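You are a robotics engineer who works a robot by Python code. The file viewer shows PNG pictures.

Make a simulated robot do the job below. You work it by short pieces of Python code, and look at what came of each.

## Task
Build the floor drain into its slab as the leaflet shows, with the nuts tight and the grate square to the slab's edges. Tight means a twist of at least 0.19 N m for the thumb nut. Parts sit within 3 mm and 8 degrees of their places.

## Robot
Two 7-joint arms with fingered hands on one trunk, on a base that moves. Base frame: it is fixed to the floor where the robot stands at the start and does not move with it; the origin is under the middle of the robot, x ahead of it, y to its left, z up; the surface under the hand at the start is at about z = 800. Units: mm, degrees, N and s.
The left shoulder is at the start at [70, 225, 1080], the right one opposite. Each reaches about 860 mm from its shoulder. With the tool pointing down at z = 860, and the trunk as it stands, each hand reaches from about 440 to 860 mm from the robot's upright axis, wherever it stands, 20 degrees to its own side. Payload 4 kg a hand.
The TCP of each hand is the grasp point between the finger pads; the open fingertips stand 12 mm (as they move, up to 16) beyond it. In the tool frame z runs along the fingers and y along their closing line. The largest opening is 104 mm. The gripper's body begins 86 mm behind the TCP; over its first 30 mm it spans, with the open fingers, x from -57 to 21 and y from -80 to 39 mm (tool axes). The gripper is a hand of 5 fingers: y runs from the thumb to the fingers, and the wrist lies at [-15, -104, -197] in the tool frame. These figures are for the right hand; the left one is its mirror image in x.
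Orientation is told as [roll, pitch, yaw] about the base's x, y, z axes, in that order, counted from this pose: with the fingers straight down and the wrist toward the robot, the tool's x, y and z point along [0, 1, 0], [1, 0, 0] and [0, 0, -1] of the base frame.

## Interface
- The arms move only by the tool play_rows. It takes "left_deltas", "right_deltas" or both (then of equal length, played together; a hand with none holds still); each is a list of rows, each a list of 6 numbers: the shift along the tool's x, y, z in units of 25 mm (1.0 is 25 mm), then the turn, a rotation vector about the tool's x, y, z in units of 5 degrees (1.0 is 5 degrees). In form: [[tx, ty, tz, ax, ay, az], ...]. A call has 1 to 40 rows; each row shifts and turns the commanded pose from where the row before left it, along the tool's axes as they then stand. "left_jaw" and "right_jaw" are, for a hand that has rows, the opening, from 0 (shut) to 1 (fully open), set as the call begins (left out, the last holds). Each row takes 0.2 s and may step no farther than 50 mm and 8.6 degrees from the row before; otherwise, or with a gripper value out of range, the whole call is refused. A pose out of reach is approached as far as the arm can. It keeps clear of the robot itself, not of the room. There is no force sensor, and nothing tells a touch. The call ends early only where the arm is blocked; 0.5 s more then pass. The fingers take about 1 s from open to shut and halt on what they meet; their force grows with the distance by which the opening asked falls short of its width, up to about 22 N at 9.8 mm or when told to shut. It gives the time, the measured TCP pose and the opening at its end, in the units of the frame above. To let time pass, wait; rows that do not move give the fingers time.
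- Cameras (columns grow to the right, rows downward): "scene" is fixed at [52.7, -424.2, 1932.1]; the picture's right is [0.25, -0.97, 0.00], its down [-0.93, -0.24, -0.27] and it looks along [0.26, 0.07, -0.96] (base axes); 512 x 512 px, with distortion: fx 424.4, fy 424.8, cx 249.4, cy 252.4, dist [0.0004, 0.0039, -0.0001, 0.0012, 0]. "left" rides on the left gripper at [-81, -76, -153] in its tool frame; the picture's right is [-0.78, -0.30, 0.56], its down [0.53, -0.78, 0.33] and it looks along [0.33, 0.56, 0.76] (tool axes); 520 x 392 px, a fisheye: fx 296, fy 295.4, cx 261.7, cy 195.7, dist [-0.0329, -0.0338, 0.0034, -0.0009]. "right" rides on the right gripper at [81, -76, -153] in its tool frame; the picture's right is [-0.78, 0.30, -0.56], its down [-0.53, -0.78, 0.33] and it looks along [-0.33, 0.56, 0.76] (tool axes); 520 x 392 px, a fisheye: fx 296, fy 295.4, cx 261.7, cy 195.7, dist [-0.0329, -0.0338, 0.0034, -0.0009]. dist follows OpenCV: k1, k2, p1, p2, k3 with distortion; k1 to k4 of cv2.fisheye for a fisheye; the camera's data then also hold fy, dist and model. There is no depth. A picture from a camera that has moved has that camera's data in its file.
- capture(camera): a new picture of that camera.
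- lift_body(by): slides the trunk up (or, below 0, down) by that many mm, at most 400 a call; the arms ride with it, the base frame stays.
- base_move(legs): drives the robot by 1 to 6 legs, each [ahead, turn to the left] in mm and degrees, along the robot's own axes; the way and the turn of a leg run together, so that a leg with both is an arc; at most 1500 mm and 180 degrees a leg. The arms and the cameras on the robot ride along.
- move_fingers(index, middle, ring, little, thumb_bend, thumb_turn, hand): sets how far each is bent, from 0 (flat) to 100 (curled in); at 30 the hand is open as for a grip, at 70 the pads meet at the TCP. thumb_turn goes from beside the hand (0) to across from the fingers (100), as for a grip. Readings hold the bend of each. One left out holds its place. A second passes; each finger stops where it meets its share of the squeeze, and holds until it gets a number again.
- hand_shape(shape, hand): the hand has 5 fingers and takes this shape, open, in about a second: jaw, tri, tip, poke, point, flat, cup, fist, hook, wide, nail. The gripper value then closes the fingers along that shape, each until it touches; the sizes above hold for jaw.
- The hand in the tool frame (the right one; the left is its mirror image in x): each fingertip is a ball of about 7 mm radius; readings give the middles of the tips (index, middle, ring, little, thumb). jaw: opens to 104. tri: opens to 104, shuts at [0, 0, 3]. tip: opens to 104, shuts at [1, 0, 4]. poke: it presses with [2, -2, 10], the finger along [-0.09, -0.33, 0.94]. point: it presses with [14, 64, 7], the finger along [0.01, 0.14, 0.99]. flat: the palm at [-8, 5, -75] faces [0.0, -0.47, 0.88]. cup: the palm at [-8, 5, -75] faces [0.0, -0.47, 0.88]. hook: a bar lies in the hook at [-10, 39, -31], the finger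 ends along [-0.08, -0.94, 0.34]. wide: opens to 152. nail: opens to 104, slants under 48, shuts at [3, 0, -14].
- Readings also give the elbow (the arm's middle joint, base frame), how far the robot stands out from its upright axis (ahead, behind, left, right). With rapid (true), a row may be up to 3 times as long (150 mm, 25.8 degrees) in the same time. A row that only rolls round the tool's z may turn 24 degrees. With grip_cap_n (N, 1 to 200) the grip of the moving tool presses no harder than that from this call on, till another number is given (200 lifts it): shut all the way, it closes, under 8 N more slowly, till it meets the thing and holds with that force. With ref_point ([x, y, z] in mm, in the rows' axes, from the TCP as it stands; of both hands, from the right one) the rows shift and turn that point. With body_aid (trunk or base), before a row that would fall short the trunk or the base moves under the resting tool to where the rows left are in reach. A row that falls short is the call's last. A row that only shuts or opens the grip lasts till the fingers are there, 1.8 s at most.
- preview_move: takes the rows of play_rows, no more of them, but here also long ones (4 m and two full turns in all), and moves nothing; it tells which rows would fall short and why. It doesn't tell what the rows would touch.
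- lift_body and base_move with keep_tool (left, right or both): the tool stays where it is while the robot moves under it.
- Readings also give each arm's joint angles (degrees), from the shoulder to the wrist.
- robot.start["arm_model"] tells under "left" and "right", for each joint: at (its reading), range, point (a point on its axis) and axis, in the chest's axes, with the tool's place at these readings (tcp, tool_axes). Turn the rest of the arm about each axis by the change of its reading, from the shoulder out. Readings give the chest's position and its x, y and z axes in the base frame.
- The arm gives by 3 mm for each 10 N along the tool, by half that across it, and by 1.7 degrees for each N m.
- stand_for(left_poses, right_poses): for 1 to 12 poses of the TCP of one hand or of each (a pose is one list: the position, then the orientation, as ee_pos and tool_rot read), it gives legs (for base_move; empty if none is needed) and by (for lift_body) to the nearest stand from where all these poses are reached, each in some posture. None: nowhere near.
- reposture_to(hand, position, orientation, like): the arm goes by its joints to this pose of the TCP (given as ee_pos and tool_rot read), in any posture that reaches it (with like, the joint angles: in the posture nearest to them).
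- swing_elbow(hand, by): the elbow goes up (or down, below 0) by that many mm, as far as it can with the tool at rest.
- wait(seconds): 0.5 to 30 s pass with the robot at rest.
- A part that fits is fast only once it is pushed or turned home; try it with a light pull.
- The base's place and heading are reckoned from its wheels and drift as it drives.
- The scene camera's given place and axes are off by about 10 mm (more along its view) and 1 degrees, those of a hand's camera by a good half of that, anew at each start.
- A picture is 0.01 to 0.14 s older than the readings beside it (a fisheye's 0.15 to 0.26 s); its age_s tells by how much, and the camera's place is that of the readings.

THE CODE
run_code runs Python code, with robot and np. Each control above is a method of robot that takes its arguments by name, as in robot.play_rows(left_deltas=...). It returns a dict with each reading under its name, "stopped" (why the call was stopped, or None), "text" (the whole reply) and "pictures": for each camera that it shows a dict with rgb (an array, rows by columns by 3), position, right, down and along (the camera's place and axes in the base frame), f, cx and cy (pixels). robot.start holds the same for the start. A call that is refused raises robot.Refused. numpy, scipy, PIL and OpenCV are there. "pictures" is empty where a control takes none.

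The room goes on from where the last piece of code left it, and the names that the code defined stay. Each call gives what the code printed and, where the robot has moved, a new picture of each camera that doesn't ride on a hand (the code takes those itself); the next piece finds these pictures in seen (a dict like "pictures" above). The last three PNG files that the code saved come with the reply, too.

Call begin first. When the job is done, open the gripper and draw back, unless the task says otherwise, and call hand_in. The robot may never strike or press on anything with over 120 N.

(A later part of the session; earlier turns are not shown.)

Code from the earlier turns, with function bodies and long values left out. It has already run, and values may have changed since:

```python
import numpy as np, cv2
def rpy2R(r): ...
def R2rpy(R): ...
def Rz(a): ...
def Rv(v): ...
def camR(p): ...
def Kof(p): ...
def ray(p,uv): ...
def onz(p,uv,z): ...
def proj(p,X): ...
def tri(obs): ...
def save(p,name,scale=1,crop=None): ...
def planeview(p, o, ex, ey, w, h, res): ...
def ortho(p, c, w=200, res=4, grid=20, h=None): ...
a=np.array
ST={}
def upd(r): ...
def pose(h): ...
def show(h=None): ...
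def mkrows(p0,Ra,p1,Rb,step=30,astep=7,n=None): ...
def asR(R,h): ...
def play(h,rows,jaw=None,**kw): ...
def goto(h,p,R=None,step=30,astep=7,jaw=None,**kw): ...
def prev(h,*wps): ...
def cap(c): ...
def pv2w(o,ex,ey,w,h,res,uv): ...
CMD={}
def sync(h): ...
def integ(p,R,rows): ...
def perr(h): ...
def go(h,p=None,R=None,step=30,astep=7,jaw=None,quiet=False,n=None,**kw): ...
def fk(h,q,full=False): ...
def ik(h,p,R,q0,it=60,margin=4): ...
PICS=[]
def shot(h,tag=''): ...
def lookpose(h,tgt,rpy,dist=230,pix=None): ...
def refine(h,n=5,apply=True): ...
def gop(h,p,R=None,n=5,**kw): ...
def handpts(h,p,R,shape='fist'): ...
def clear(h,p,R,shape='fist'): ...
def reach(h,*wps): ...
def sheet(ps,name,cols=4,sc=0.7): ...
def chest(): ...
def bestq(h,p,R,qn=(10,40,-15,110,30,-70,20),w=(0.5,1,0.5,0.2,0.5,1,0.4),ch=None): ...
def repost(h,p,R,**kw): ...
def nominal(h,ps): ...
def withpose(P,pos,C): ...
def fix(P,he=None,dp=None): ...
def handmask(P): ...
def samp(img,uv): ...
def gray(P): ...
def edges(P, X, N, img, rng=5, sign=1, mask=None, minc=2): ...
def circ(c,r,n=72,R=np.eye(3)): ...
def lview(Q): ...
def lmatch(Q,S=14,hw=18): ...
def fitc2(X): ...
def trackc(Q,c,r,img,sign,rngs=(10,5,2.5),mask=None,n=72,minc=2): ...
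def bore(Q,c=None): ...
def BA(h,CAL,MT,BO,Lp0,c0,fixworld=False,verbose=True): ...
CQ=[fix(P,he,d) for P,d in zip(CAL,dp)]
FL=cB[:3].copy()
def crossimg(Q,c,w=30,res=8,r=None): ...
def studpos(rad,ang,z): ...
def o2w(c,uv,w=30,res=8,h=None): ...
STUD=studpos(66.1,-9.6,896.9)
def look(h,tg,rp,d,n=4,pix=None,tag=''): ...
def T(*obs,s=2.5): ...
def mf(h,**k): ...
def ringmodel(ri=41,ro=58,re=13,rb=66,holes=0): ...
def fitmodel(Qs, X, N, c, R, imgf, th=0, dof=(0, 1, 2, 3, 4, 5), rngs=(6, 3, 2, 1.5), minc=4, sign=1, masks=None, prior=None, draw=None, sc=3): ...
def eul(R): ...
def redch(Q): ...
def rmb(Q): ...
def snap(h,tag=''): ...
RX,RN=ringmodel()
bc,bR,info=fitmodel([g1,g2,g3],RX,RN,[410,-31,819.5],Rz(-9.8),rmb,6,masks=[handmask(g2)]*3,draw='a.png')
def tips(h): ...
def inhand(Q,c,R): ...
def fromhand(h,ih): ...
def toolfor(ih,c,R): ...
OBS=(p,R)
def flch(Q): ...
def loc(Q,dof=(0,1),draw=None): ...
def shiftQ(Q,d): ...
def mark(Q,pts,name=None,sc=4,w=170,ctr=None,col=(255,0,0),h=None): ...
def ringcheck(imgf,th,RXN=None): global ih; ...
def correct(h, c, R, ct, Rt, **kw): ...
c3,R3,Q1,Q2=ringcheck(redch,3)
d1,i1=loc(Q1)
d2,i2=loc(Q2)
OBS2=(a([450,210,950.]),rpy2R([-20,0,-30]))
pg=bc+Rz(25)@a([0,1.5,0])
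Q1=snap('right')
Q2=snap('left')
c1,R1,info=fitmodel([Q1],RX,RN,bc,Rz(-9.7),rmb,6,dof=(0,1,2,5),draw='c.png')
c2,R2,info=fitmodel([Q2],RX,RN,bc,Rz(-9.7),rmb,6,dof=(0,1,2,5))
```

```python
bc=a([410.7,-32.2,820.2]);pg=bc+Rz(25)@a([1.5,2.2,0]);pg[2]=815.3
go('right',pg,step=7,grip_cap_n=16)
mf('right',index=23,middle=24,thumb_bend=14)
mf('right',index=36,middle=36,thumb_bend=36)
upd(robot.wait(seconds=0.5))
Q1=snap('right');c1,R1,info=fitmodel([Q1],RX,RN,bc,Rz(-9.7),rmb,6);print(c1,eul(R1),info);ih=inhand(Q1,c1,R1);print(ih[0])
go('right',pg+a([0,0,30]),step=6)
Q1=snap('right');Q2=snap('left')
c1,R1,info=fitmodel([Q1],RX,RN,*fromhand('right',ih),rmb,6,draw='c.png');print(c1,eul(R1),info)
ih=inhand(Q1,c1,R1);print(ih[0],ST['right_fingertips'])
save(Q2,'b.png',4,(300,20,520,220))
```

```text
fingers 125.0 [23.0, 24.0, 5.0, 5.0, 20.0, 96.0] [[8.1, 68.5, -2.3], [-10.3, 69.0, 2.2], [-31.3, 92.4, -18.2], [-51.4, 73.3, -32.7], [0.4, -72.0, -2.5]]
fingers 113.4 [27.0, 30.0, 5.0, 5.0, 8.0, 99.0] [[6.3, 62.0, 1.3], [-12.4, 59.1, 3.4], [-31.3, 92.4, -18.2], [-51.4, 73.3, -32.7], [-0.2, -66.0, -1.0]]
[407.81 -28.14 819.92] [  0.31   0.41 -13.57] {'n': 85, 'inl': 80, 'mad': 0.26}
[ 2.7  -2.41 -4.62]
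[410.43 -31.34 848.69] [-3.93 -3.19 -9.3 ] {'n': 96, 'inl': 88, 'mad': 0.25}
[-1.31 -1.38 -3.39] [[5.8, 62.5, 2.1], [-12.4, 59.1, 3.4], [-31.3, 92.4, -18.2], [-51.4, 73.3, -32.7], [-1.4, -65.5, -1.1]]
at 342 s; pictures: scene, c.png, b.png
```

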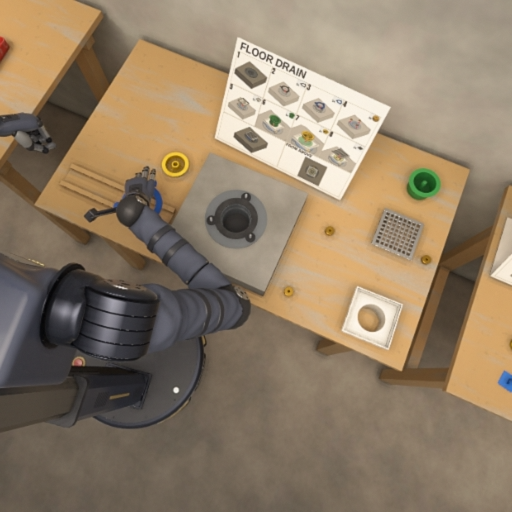

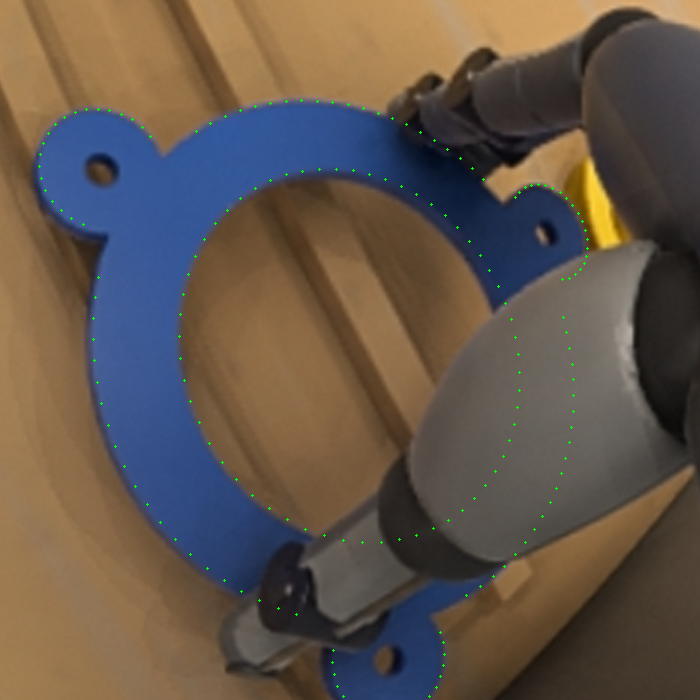

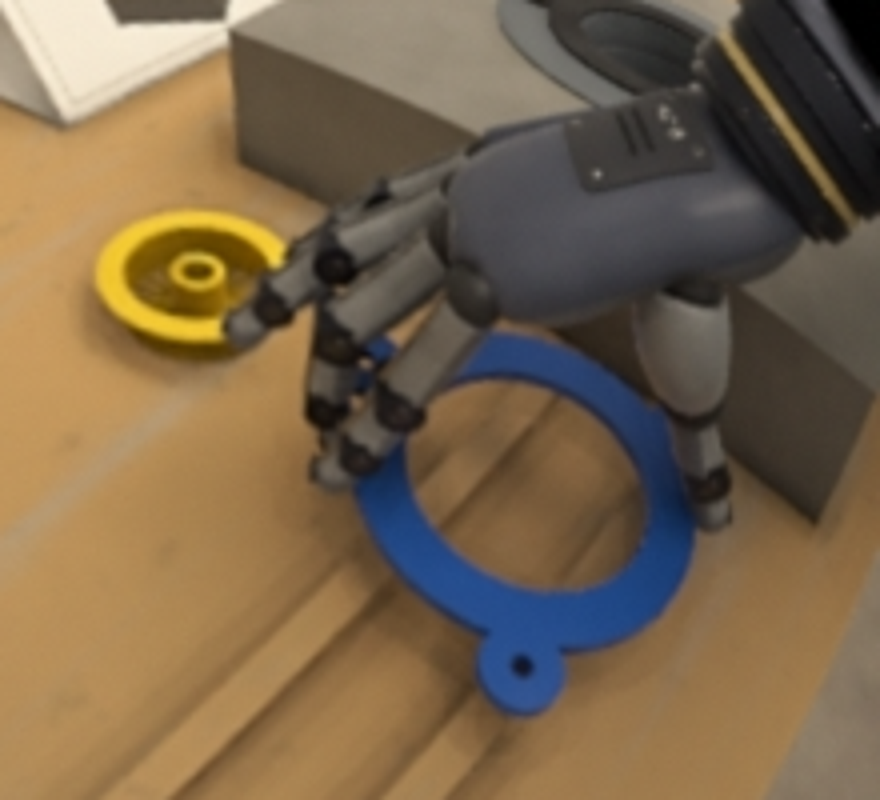

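```python
go('right',[pg[0],pg[1],950],step=15)
go('right',[424,-302,950],step=20)
go('left',[450,100,1020],[-25,0,-32],quiet=True);go('left',*OBS,quiet=True);refine('left',3)
Q1=snap('right')
c1,R1,info=fitmodel([Q1],RX,RN,*fromhand('right',ih),rmb,6,draw='c.png');print(c1,eul(R1),info)
ih=inhand(Q1,c1,R1);print(ih[0],ST['right_fingertips'])
p,R=toolfor(ih,[FL[0],FL[1],909],Rz(-9.6));print(p,R2rpy(R))
go('right',p,R,step=12);go('right',n=1)
c3,R3,Q1,Q2=ringcheck(rmb,6)
```

```text
go err [ 2.1 -1.9 -2.8] [-0.01 -0.22 -0.2 ]
[ 422.66 -303.98  953.43] [-4.21 -3.13 -8.94] {'n': 104, 'inl': 102, 'mad': 0.14}
[-1.23 -2.05 -3.43] [[5.8, 62.5, 2.1], [-12.4, 59.1, 3.4], [-31.3, 92.4, -18.2], [-51.4, 73.3, -32.7], [-2.0, -64.9, -0.9]]
[ 425.51 -300.05  905.68] [ 5.24  0.24 24.46]
loc [-1.12  0.9   0.  ] {'n': 39, 'inl': 34, 'mad': 0.18} [0.58 1.93 0.  ] {'n': 68, 'inl': 67, 'mad': 0.15}
R  [ 1.14 -0.86 33.44] [-0.13 -0.3  -9.57] {'n': 119, 'inl': 117, 'mad': 0.16}
L  [ 1.28 -0.97 33.47] [ 0.83 -0.54 -9.61] {'n': 103, 'inl': 95, 'mad': 0.16}
RL [ 1.27 -0.86 33.16] [ 0.08 -0.33 -9.46] {'n': 223, 'inl': 216, 'mad': 0.21}
at 355 s; pictures: scene, c.png, a.png, b.png
```

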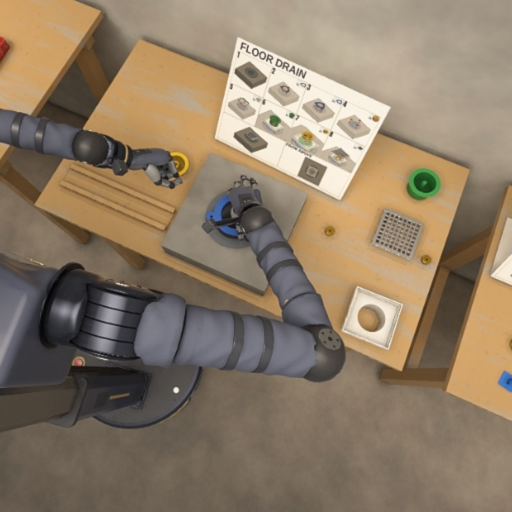

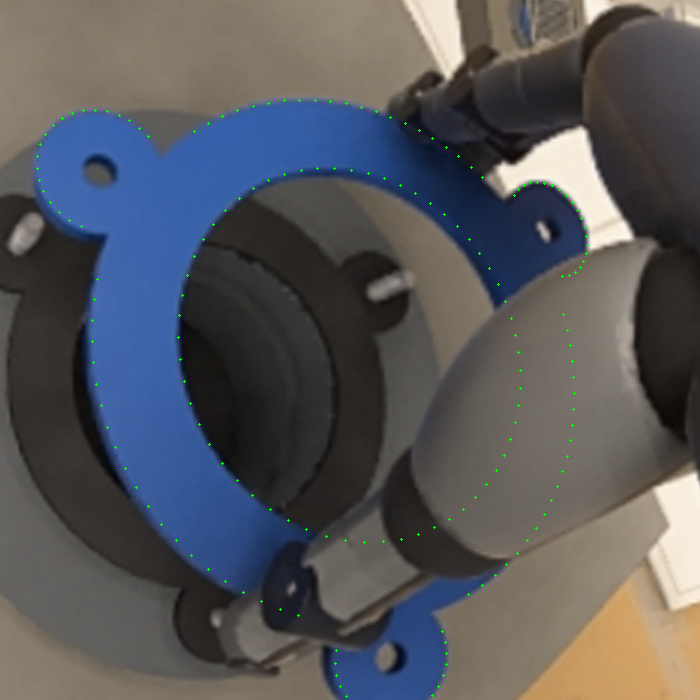

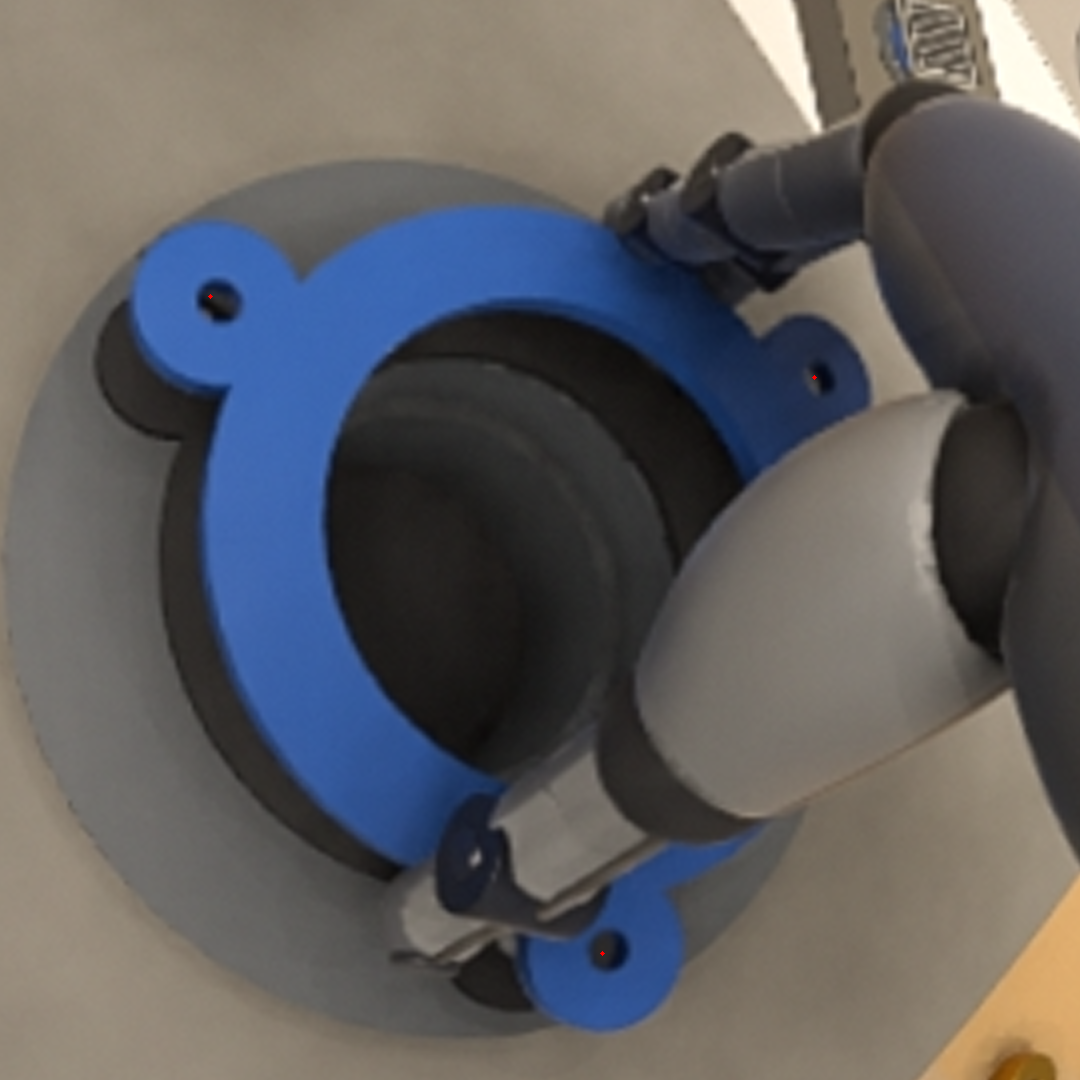

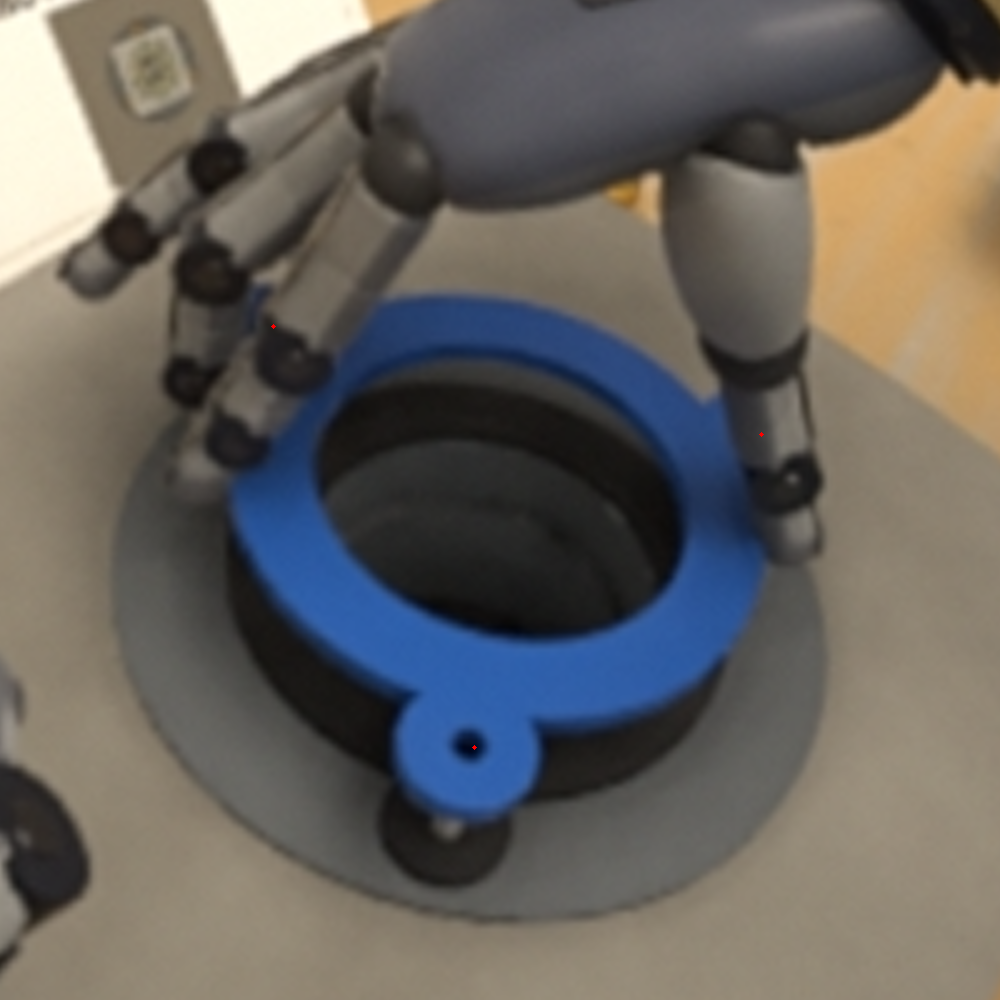

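```python
correct('right',c3,R3,[FL[0],FL[1],c3[2]-3],Rz(-9.6))
go('right',CMD['right'][0]-a([0,0,10]),step=2)
c3,R3,Q1,Q2=ringcheck(rmb,6);print(tips('right'))
```

```text
loc [-0.   -0.02  0.  ] {'n': 86, 'inl': 82, 'mad': 0.2} [0.55 1.92 0.  ] {'n': 73, 'inl': 70, 'mad': 0.17}
R  [-1.11  0.96 20.41] [-0.45 -0.04 -9.81] {'n': 116, 'inl': 111, 'mad': 0.21}
L  [-1.02  0.81 22.44] [ 0.35  0.09 -9.46] {'n': 122, 'inl': 115, 'mad': 0.15}
RL [-1.34  0.78 21.54] [-0.69  0.65 -9.69] {'n': 184, 'inl': 171, 'mad': 0.21}
[[ 478.71 -268.02  890.52]
 [ 483.   -285.84  887.56]
 [ 522.1  -291.03  906.98]
 [ 513.61 -318.31  919.72]
 [ 365.96 -327.81  894.03]]
at 357 s; pictures: scene, a.png, b.png
```

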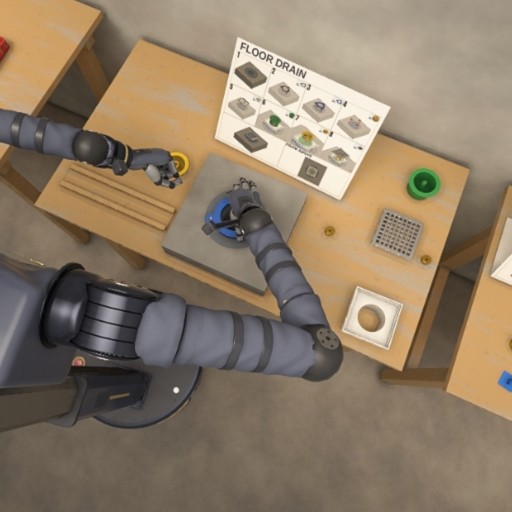

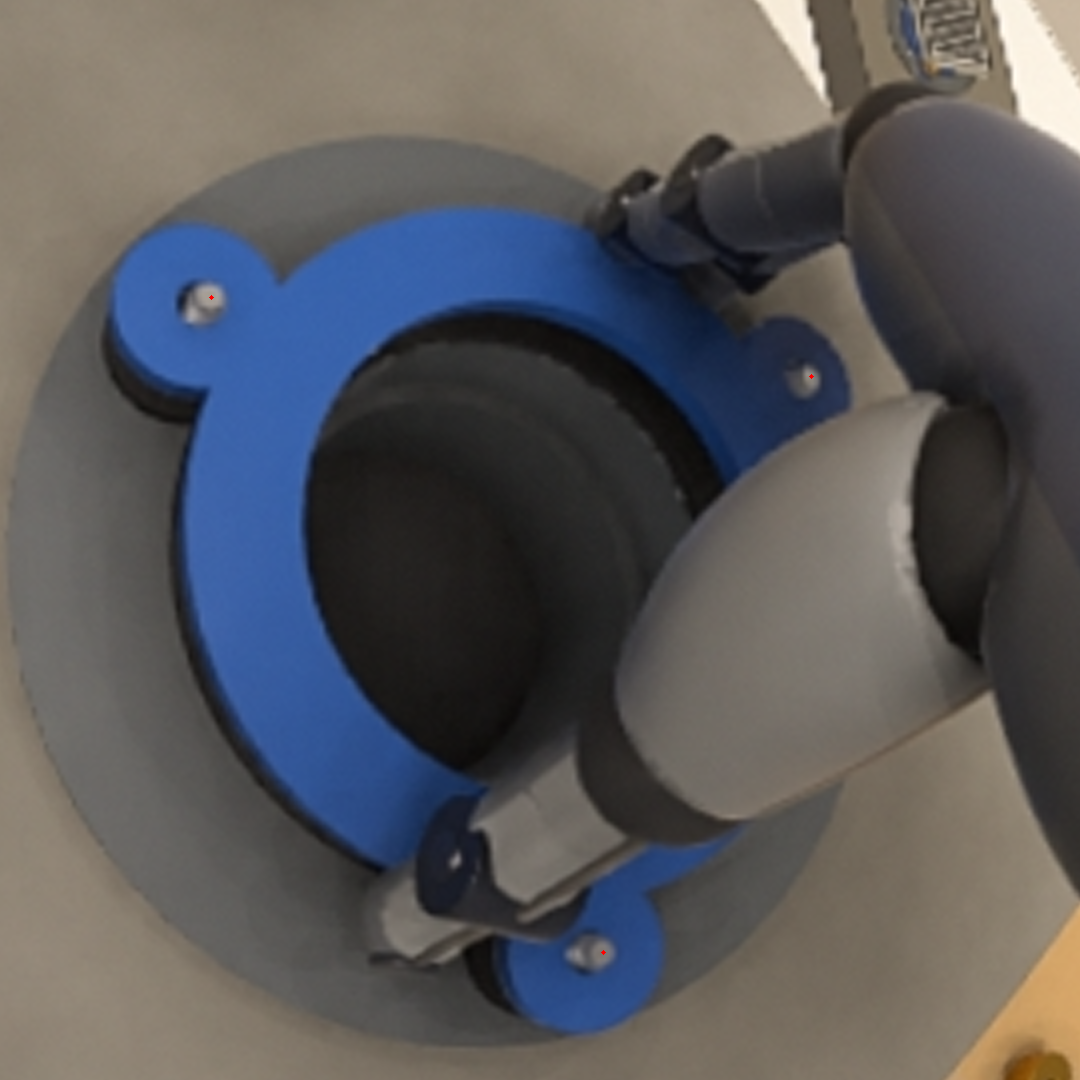

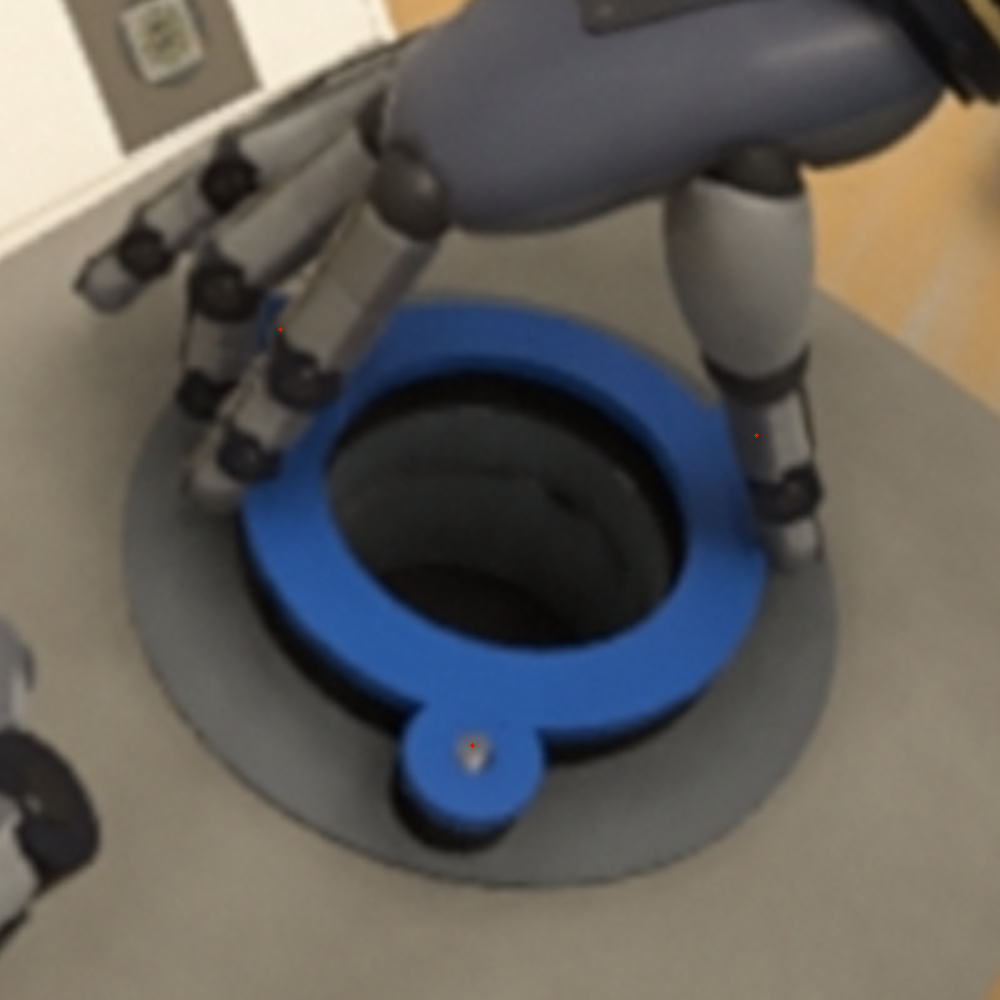

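```python
def snap(h,tag='',w=0.5):
    if w: upd(robot.wait(seconds=w))
    return fix(shot(h,tag))
go('right',CMD['right'][0]+a([0.9,-0.7,0]))
go('right',CMD['right'][0]-a([0,0,4.8]),step=1.5)
mf('right',index=19,middle=20,thumb_bend=0)
go('right',CMD['right'][0]+a([0,0,60]),step=10);refine('right',3)
Q1=snap('right');Q2=snap('left');d1,i1=loc(Q1);d2,i2=loc(Q2);print(d1,d2);Q1=shiftQ(Q1,d1);Q2=shiftQ(Q2,d2)
print([ (c-FL,eul(R),i) for c,R,i in [fitmodel([Q1,Q2],RX,RN,FL+a([0,0,10]),Rz(-9.6),rmb,6)]])
mark(Q1,STUD,'a.png',4,270);mark(Q2,STUD,'b.png',5,200)
```

```text
fingers 135.3 [19.0, 20.0, 5.0, 5.0, 0.0, 100.0] [[8.1, 73.2, -3.8], [-12.2, 75.6, -0.2], [-31.3, 92.4, -18.2], [-51.4, 73.3, -32.7], [-6.1, -77.5, -7.8]]
[1.62 0.29 0.  ] [0.61 1.9  0.  ]
[(array([-0.26, -0.11, 10.99]), array([-0.09,  0.23, -9.55]), {'n': 278, 'inl': 267, 'mad': 0.21})]
at 365 s; pictures: scene, a.png, b.png
```

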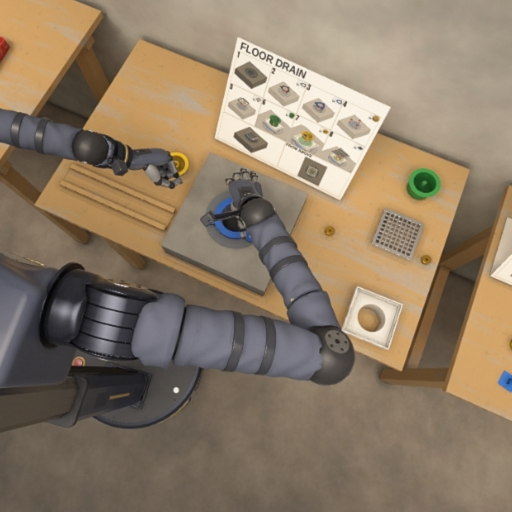

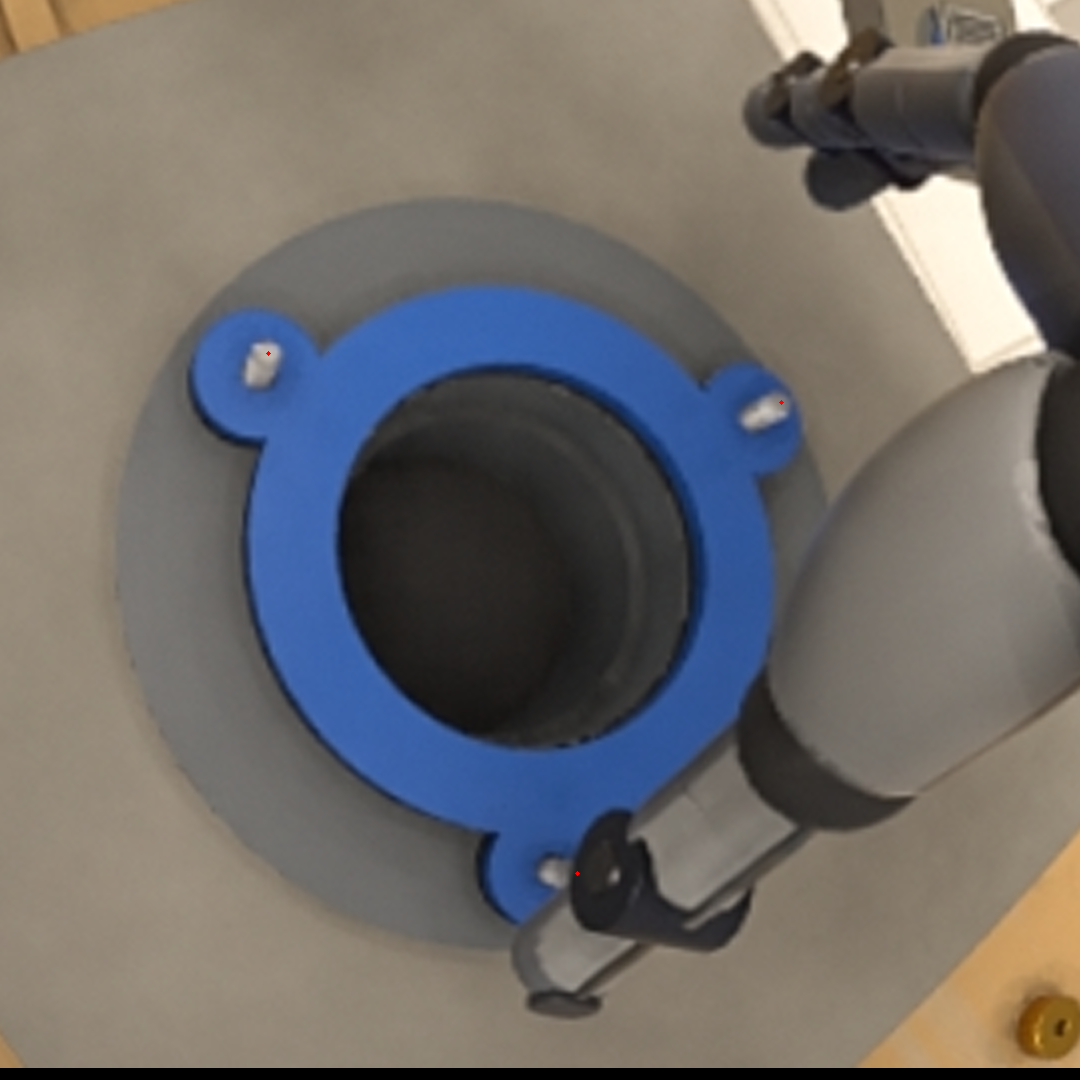

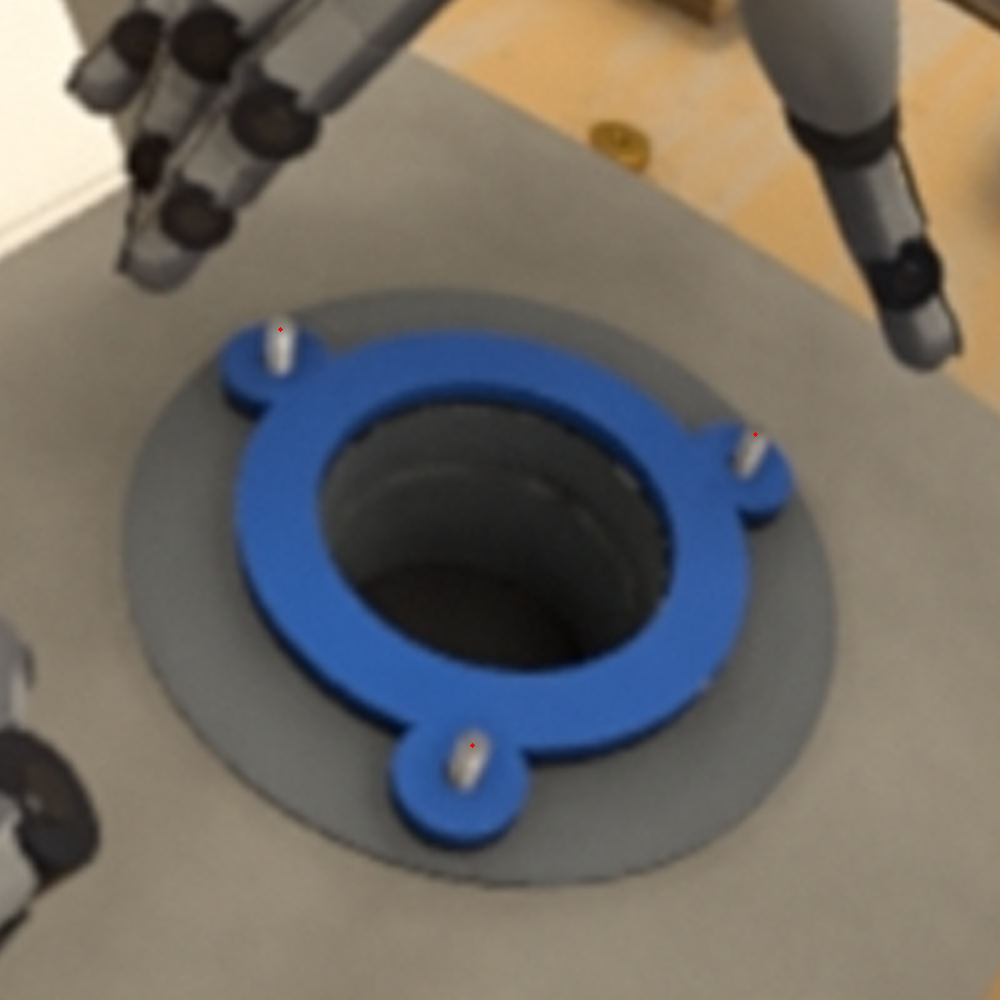

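```python
go('right',[424,-330,990],[0,0,20],quiet=True)
upd(robot.hand_shape(shape='tri',hand='right'));
for j in [0.5,0.35,0.23]:
    go('right',jaw=j,n=4,quiet=True,grip_cap_n=200);print(j,ST['right_grip_width'],ST['right_bend'],ST['right_fingertips'])
go('right',jaw=0.4,n=2,quiet=True)
show('right')
go('right',[400,-540,990],[0,0,0],quiet=True);show('right')
N1=[]
for tg,rp,d in [([465,-550,806],[0,0,0],240),([465,-550,806],[20,-25,0],260),([272,-478,806],[0,0,-30],250)]:
    p,R=lookpose('right',tg,rp,d,(-0.2,0));print(p,clear('right',p,R,'jaw'),bestq('right',p,R))
```

```text
0.5 51.3 [50.0, 50.0, 95.0, 96.0, 50.0, 100.0] [[8.1, 32.8, 4.5], [-8.9, 33.6, 3.6], [-24.7, -7.2, -55.2], [-37.3, -8.1, -61.9], [-0.1, -34.4, 2.7]]
0.35 33.7 [56.0, 56.0, 95.0, 96.0, 58.0, 100.0] [[9.7, 24.0, 4.2], [-9.6, 25.1, 3.2], [-24.7, -7.2, -55.2], [-36.4, -8.1, -61.5], [0.5, -27.3, 2.7]]
0.23 23.1 [60.0, 60.0, 95.0, 96.0, 61.0, 100.0] [[9.2, 19.1, 4.2], [-9.0, 20.0, 3.8], [-24.7, -7.2, -55.2], [-36.8, -7.7, -62.0], [0.4, -20.5, 3.7]]
right [424.2, -329.5, 989.3] [-0.1, 0.2, 19.8] w 39.3 J [11.5, 84.4, -37.7, 124.6, 50.3, -38.7, 32.0] elb [95.3, -551.8, 1287.1] t 372.8
right [399.7, -541.1, 990.1] [-0.1, -0.2, 0.1] w 39.3 J [-8.2, 110.3, -41.7, 104.4, 71.4, -1.1, 33.6] elb [99.8, -543.4, 1426.4] t 375.0
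[ 423.37 -590.06  858.15] (np.float64(847.0), np.float64(74.0)) (array([ -6.33,  37.58,  28.59,  75.9 ,  57.12, -58.76, -37.15]), np.float64(0.004101681278246805))
[ 396.18 -608.13  831.88] (np.float64(776.0), np.float64(84.0)) (array([  3.87,  35.98,  48.77,  38.21,  89.39, -73.43, -84.15]), np.float64(0.005963751032535528))
[ 212.52 -487.95  866.7 ] (np.float64(856.0), np.float64(287.0)) (array([-14.56,  98.07, -68.27, 121.29, -32.27, -49.22, 148.64]), np.float64(0.01462414706921909))
at 375 s; pictures: scene
```

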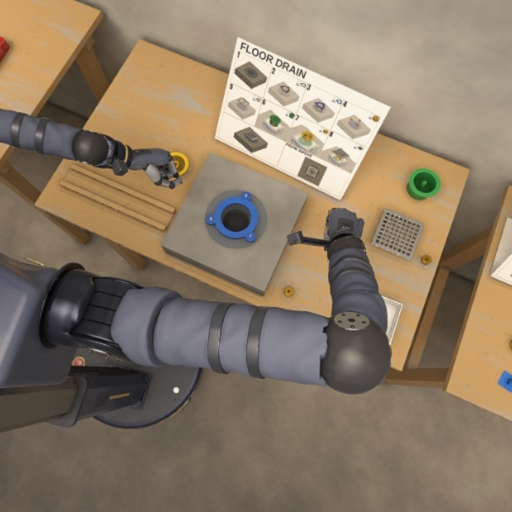

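```python
def elbow(h,tol=40,qn=(10,45,-10,110,30,-70,20)):
    p,R=CMD[h];q,e=bestq(h,p,R,qn=qn);c,C=chest();ez=(C@fk(h,q,True)[2][3]+c)[2]
    d=ez-ST[h+'_elbow'][2]
    if abs(d)>tol:
        r=upd(robot.swing_elbow(hand=h,by=float(d)));print('elbow',round(d),ST[h+'_elbow'],ST[h+'_joint angles'])
elbow('right');print(perr('right'))
go('right',[430,-570,920],[0,0,0],quiet=True);refine('right',4);N1=[snap('right')]
go('right',[425,-585,860],[0,0,0],quiet=True);refine('right',4);N1.append(snap('right'))
go('right',[470,-600,880],[10,0,40],quiet=True);refine('right',4);N1.append(snap('right'));show('right')
sheet([mark(Q,[465,-550,810],None,7,70) for Q in N1],'a.png',3,1);save(N1[1],'b.png',2)
```

```text
elbow -323 [-2.5, -543.7, 1279.4] [116.4, 107.6, -134.6, 104.3, 75.6, -36.8, 2.7]
(array([-1.1, -0.2, -1.5]), array([-0.1,  0.2,  0.1]))
right [467.6, -597.2, 880.3] [9.7, 0.1, 38.6] w 39.1 J [50.3, 54.7, -71.0, 14.7, 138.2, -74.7, -95.1] elb [232.9, -483.3, 1202.2] t 394.2
at 394 s; pictures: scene, a.png, b.png
```

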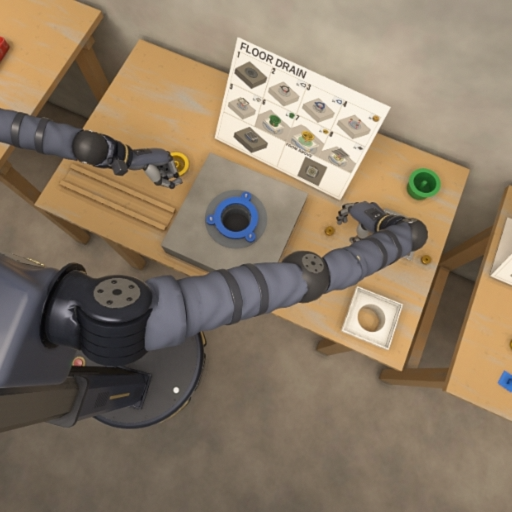

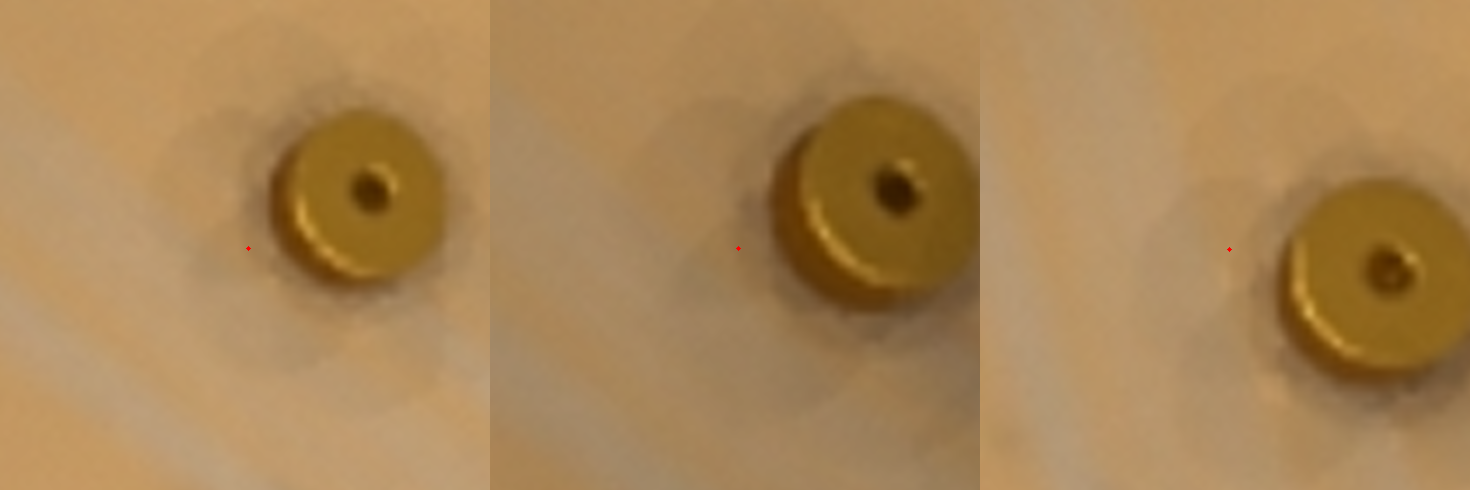

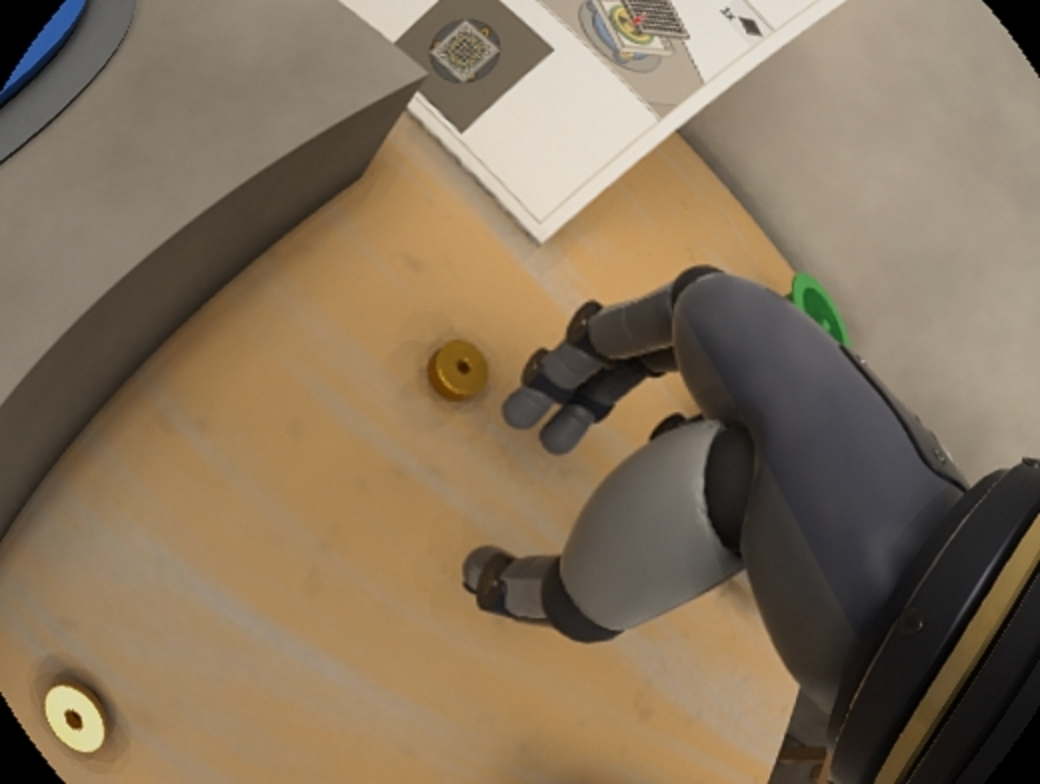

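```python
sync('right')
go('right',[430,-560,1000],[0,0,10],quiet=True);show('right')
print(repost('right',[430,-540,1020],[0,0,10]));show('right');print(perr('right'))
def unmark(Q,ctr,uv,sc,w,h=None):
    m=(proj(Q,a(ctr,float))*sc).astype(int);W=int(w*sc/2);H=int((h or w)*sc/2);return (a(uv)+m-[W,H]+.5)/sc-.5
X,e=tri([(Q,unmark(Q,[465,-550,810],uv,7,70)) for Q,uv in zip(N1,[(371,191),(895-490,190),(1390-980,270)])]);print(X,e)
sheet([crossimg(Q,X,50,8,[3,12]) for Q in N1],'a.png',3,1)
```

```text
right [429.5, -561.4, 998.9] [-0.1, 0.0, 9.8] w 39.1 J [40.0, 97.0, -69.5, 93.1, 113.6, -25.6, -28.5] elb [62.0, -553.9, 1348.3] t 396.1
(array([ -8.5 ,  47.09,  34.16,  98.85,  63.65, -79.1 , -24.97]), np.float64(0.0031082063115459046))
right [430.4, -539.7, 1019.9] [0.3, -0.4, 9.9] w 39.1 J [-8.7, 47.4, 34.1, 98.5, 64.3, -78.5, -25.1] elb [54.2, -476.6, 1112.0] t 399.5
(array([ 0.4,  0.3, -0.1]), array([ 0.36, -0.34, -0.1 ]))
[ 480.26 -561.57  816.22] [array([0.5, 0.2]), array([-0.6, -0.6]), array([-0.2,  0.2])]
at 400 s; pictures: scene, a.png
```

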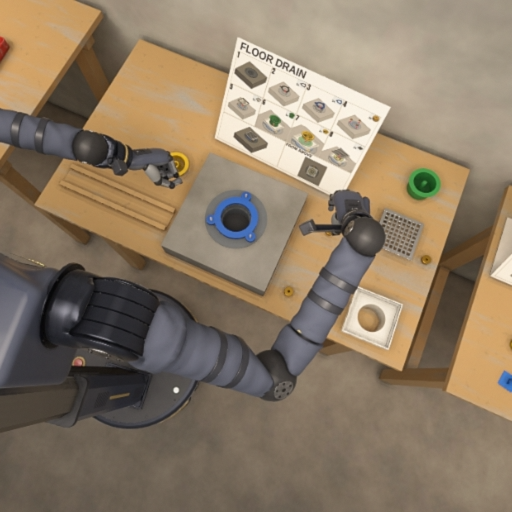

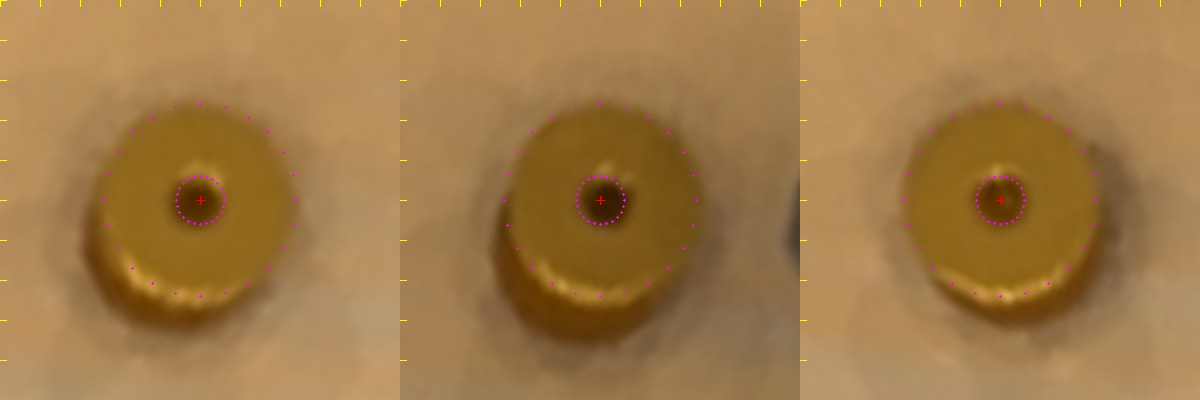

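```python
Xn=a([480.3,-561.6,812])
vs=N1+[CQ[1],CQ[9],CQ[10],CQ[5],fix(PICS[1])]
sheet([crossimg(Q,Xn,45,8,[3,12.5]) for Q in vs],'a.png',4,1)
print([Q['position'].round() for Q in vs])
```

```text
[array([ 350., -493., 1075.]), array([ 343., -507., 1014.]), array([ 375., -607., 1045.]), array([ 293., -325., 1081.]), array([ 289., -396., 1146.]), array([ 291., -461., 1066.]), array([ 379., -318., 1134.]), array([ 376., -703., 1071.])]
at 400 s; pictures: a.png
```

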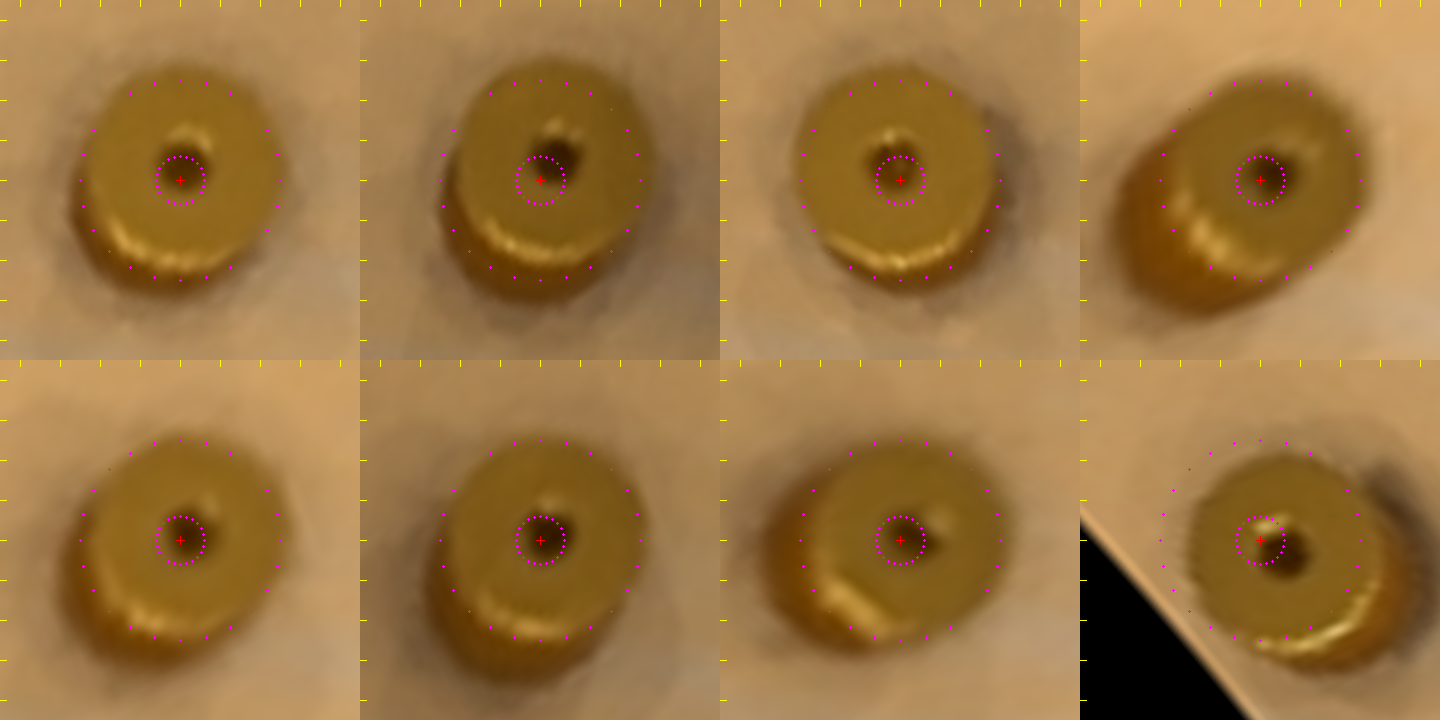

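```python
def chroma(Q): im=Q['rgb'].astype(float)+3;return 400*im[...,2]/im.sum(-1)
NX,NN=circ([0,0,0],12.5,48)
go('right',[481,-562,900],[0,0,0],quiet=True);gop('right',[481,-562,835],[0,0,0]);show('right')
Q1=snap('right')
for z in (812.5,815):
    c,R,i=fitmodel([Q1],NX,NN,[480.5,-562,z],np.eye(3),chroma,10,dof=(0,1),rngs=(4,2,1.5));print(c,i)
c,R,i=fitmodel([Q1],NX,NN,[480.5,-562,812.5],np.eye(3),chroma,10,dof=(0,1,2),rngs=(4,2,1.5));print(c,i)
def nutpts(c,R=np.eye(3),r=12.5,h=10): return np.vstack([circ(c,r,36,R)[0],circ(a(c)-h*R[:,2],r,36,R)[0],circ(c,3,12,R)[0]])
mark(Q1,nutpts(c),'a.png',8,120)
```

```text
right [480.9, -561.9, 833.7] [-0.1, 0.0, -0.3] w 39.1 J [3.6, 37.1, 17.4, 68.4, 53.1, -53.4, -33.2] elb [105.6, -430.7, 1068.2] t 406.6
[ 481.85 -563.57  812.5 ] {'n': 46, 'inl': 45, 'mad': 0.24}
[ 480.89 -562.85  815.  ] {'n': 29, 'inl': 24, 'mad': 0.22}
[ 482.99 -564.57  810.05] {'n': 48, 'inl': 48, 'mad': 0.1}
at 407 s; pictures: scene, a.png
```

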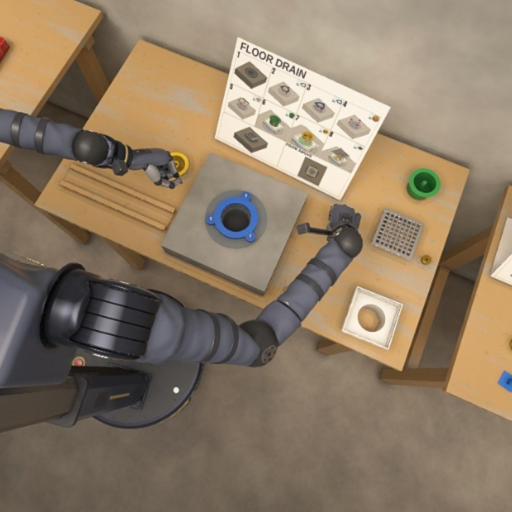

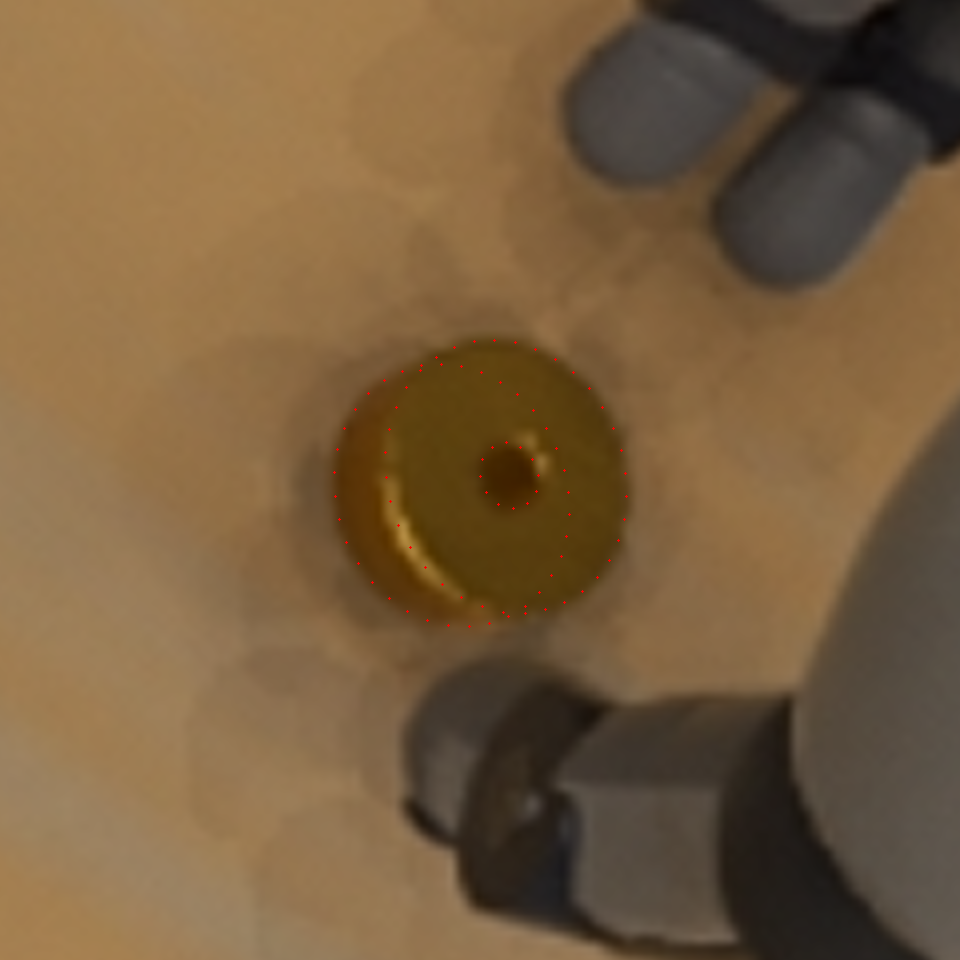

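```python
nb=a([481.9,-563.6,812.5])
go('right',[nb[0]+1,nb[1],819],step=6)
for z in [818,817,816,815,814,813,812]:
    go('right',[nb[0]+1,nb[1],z]);Q1=snap('right')
    c,R,i=fitmodel([Q1],NX,NN,nb,np.eye(3),chroma,10,dof=(0,1),rngs=(4,2,1.5));print(z,c,i,perr('right'),a(ST['right_fingertips'])[[0,1,4]].ravel())
mark(Q1,nutpts(c),'a.png',8,120)
```

```text
818 [ 481.5  -562.97  812.5 ] {'n': 30, 'inl': 22, 'mad': 0.34} (array([0. , 0.7, 0.1]), array([-0.1,  0. , -0.3])) [  8.6  27.4   4.2  -8.7  27.8   3.9  -0.5 -28.7   2.4]
817 [ 481.47 -563.8   812.5 ] {'n': 32, 'inl': 27, 'mad': 0.29} (array([-0.7,  0.1,  0.3]), array([-0.1,  0. , -0.3])) [  8.6  27.4   4.2  -8.7  27.8   3.9  -0.5 -28.7   2.4]
816 [ 481.86 -563.86  812.5 ] {'n': 37, 'inl': 28, 'mad': 0.32} (array([-0.9,  0.5, -0.1]), array([-0.1,  0. , -0.3])) [  8.6  27.4   4.2  -8.7  27.8   3.9  -0.5 -28.7   2.4]
815 [ 480.77 -563.66  812.5 ] {'n': 34, 'inl': 27, 'mad': 0.35} (array([-0.2,  0. ,  0.6]), array([-0.1,  0. , -0.3])) [  8.6  27.4   4.2  -8.7  27.8   3.9  -0.5 -28.7   2.4]
814 [ 481.76 -564.26  812.5 ] {'n': 41, 'inl': 38, 'mad': 0.26} (array([-0.9,  0.7,  0. ]), array([-0.1,  0. , -0.3])) [  8.6  27.4   4.2  -8.7  27.8   3.9  -0.5 -28.7   2.4]
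813 [ 481.37 -563.88  812.5 ] {'n': 41, 'inl': 35, 'mad': 0.25} (array([-1. ,  1. , -0.8]), array([-0.1, -0.1, -0.3])) [  8.6  27.4   4.2  -8.7  27.8   3.9  -0.5 -28.7   2.4]
812 [ 481.48 -564.72  812.5 ] {'n': 33, 'inl': 29, 'mad': 0.22} (array([-1.6,  1.8, -0.8]), array([-0.1, -0.1, -0.3])) [  8.6  27.4   4.2  -8.7  27.8   3.9  -0.5 -28.7   2.4]
at 415 s; pictures: scene, a.png
```

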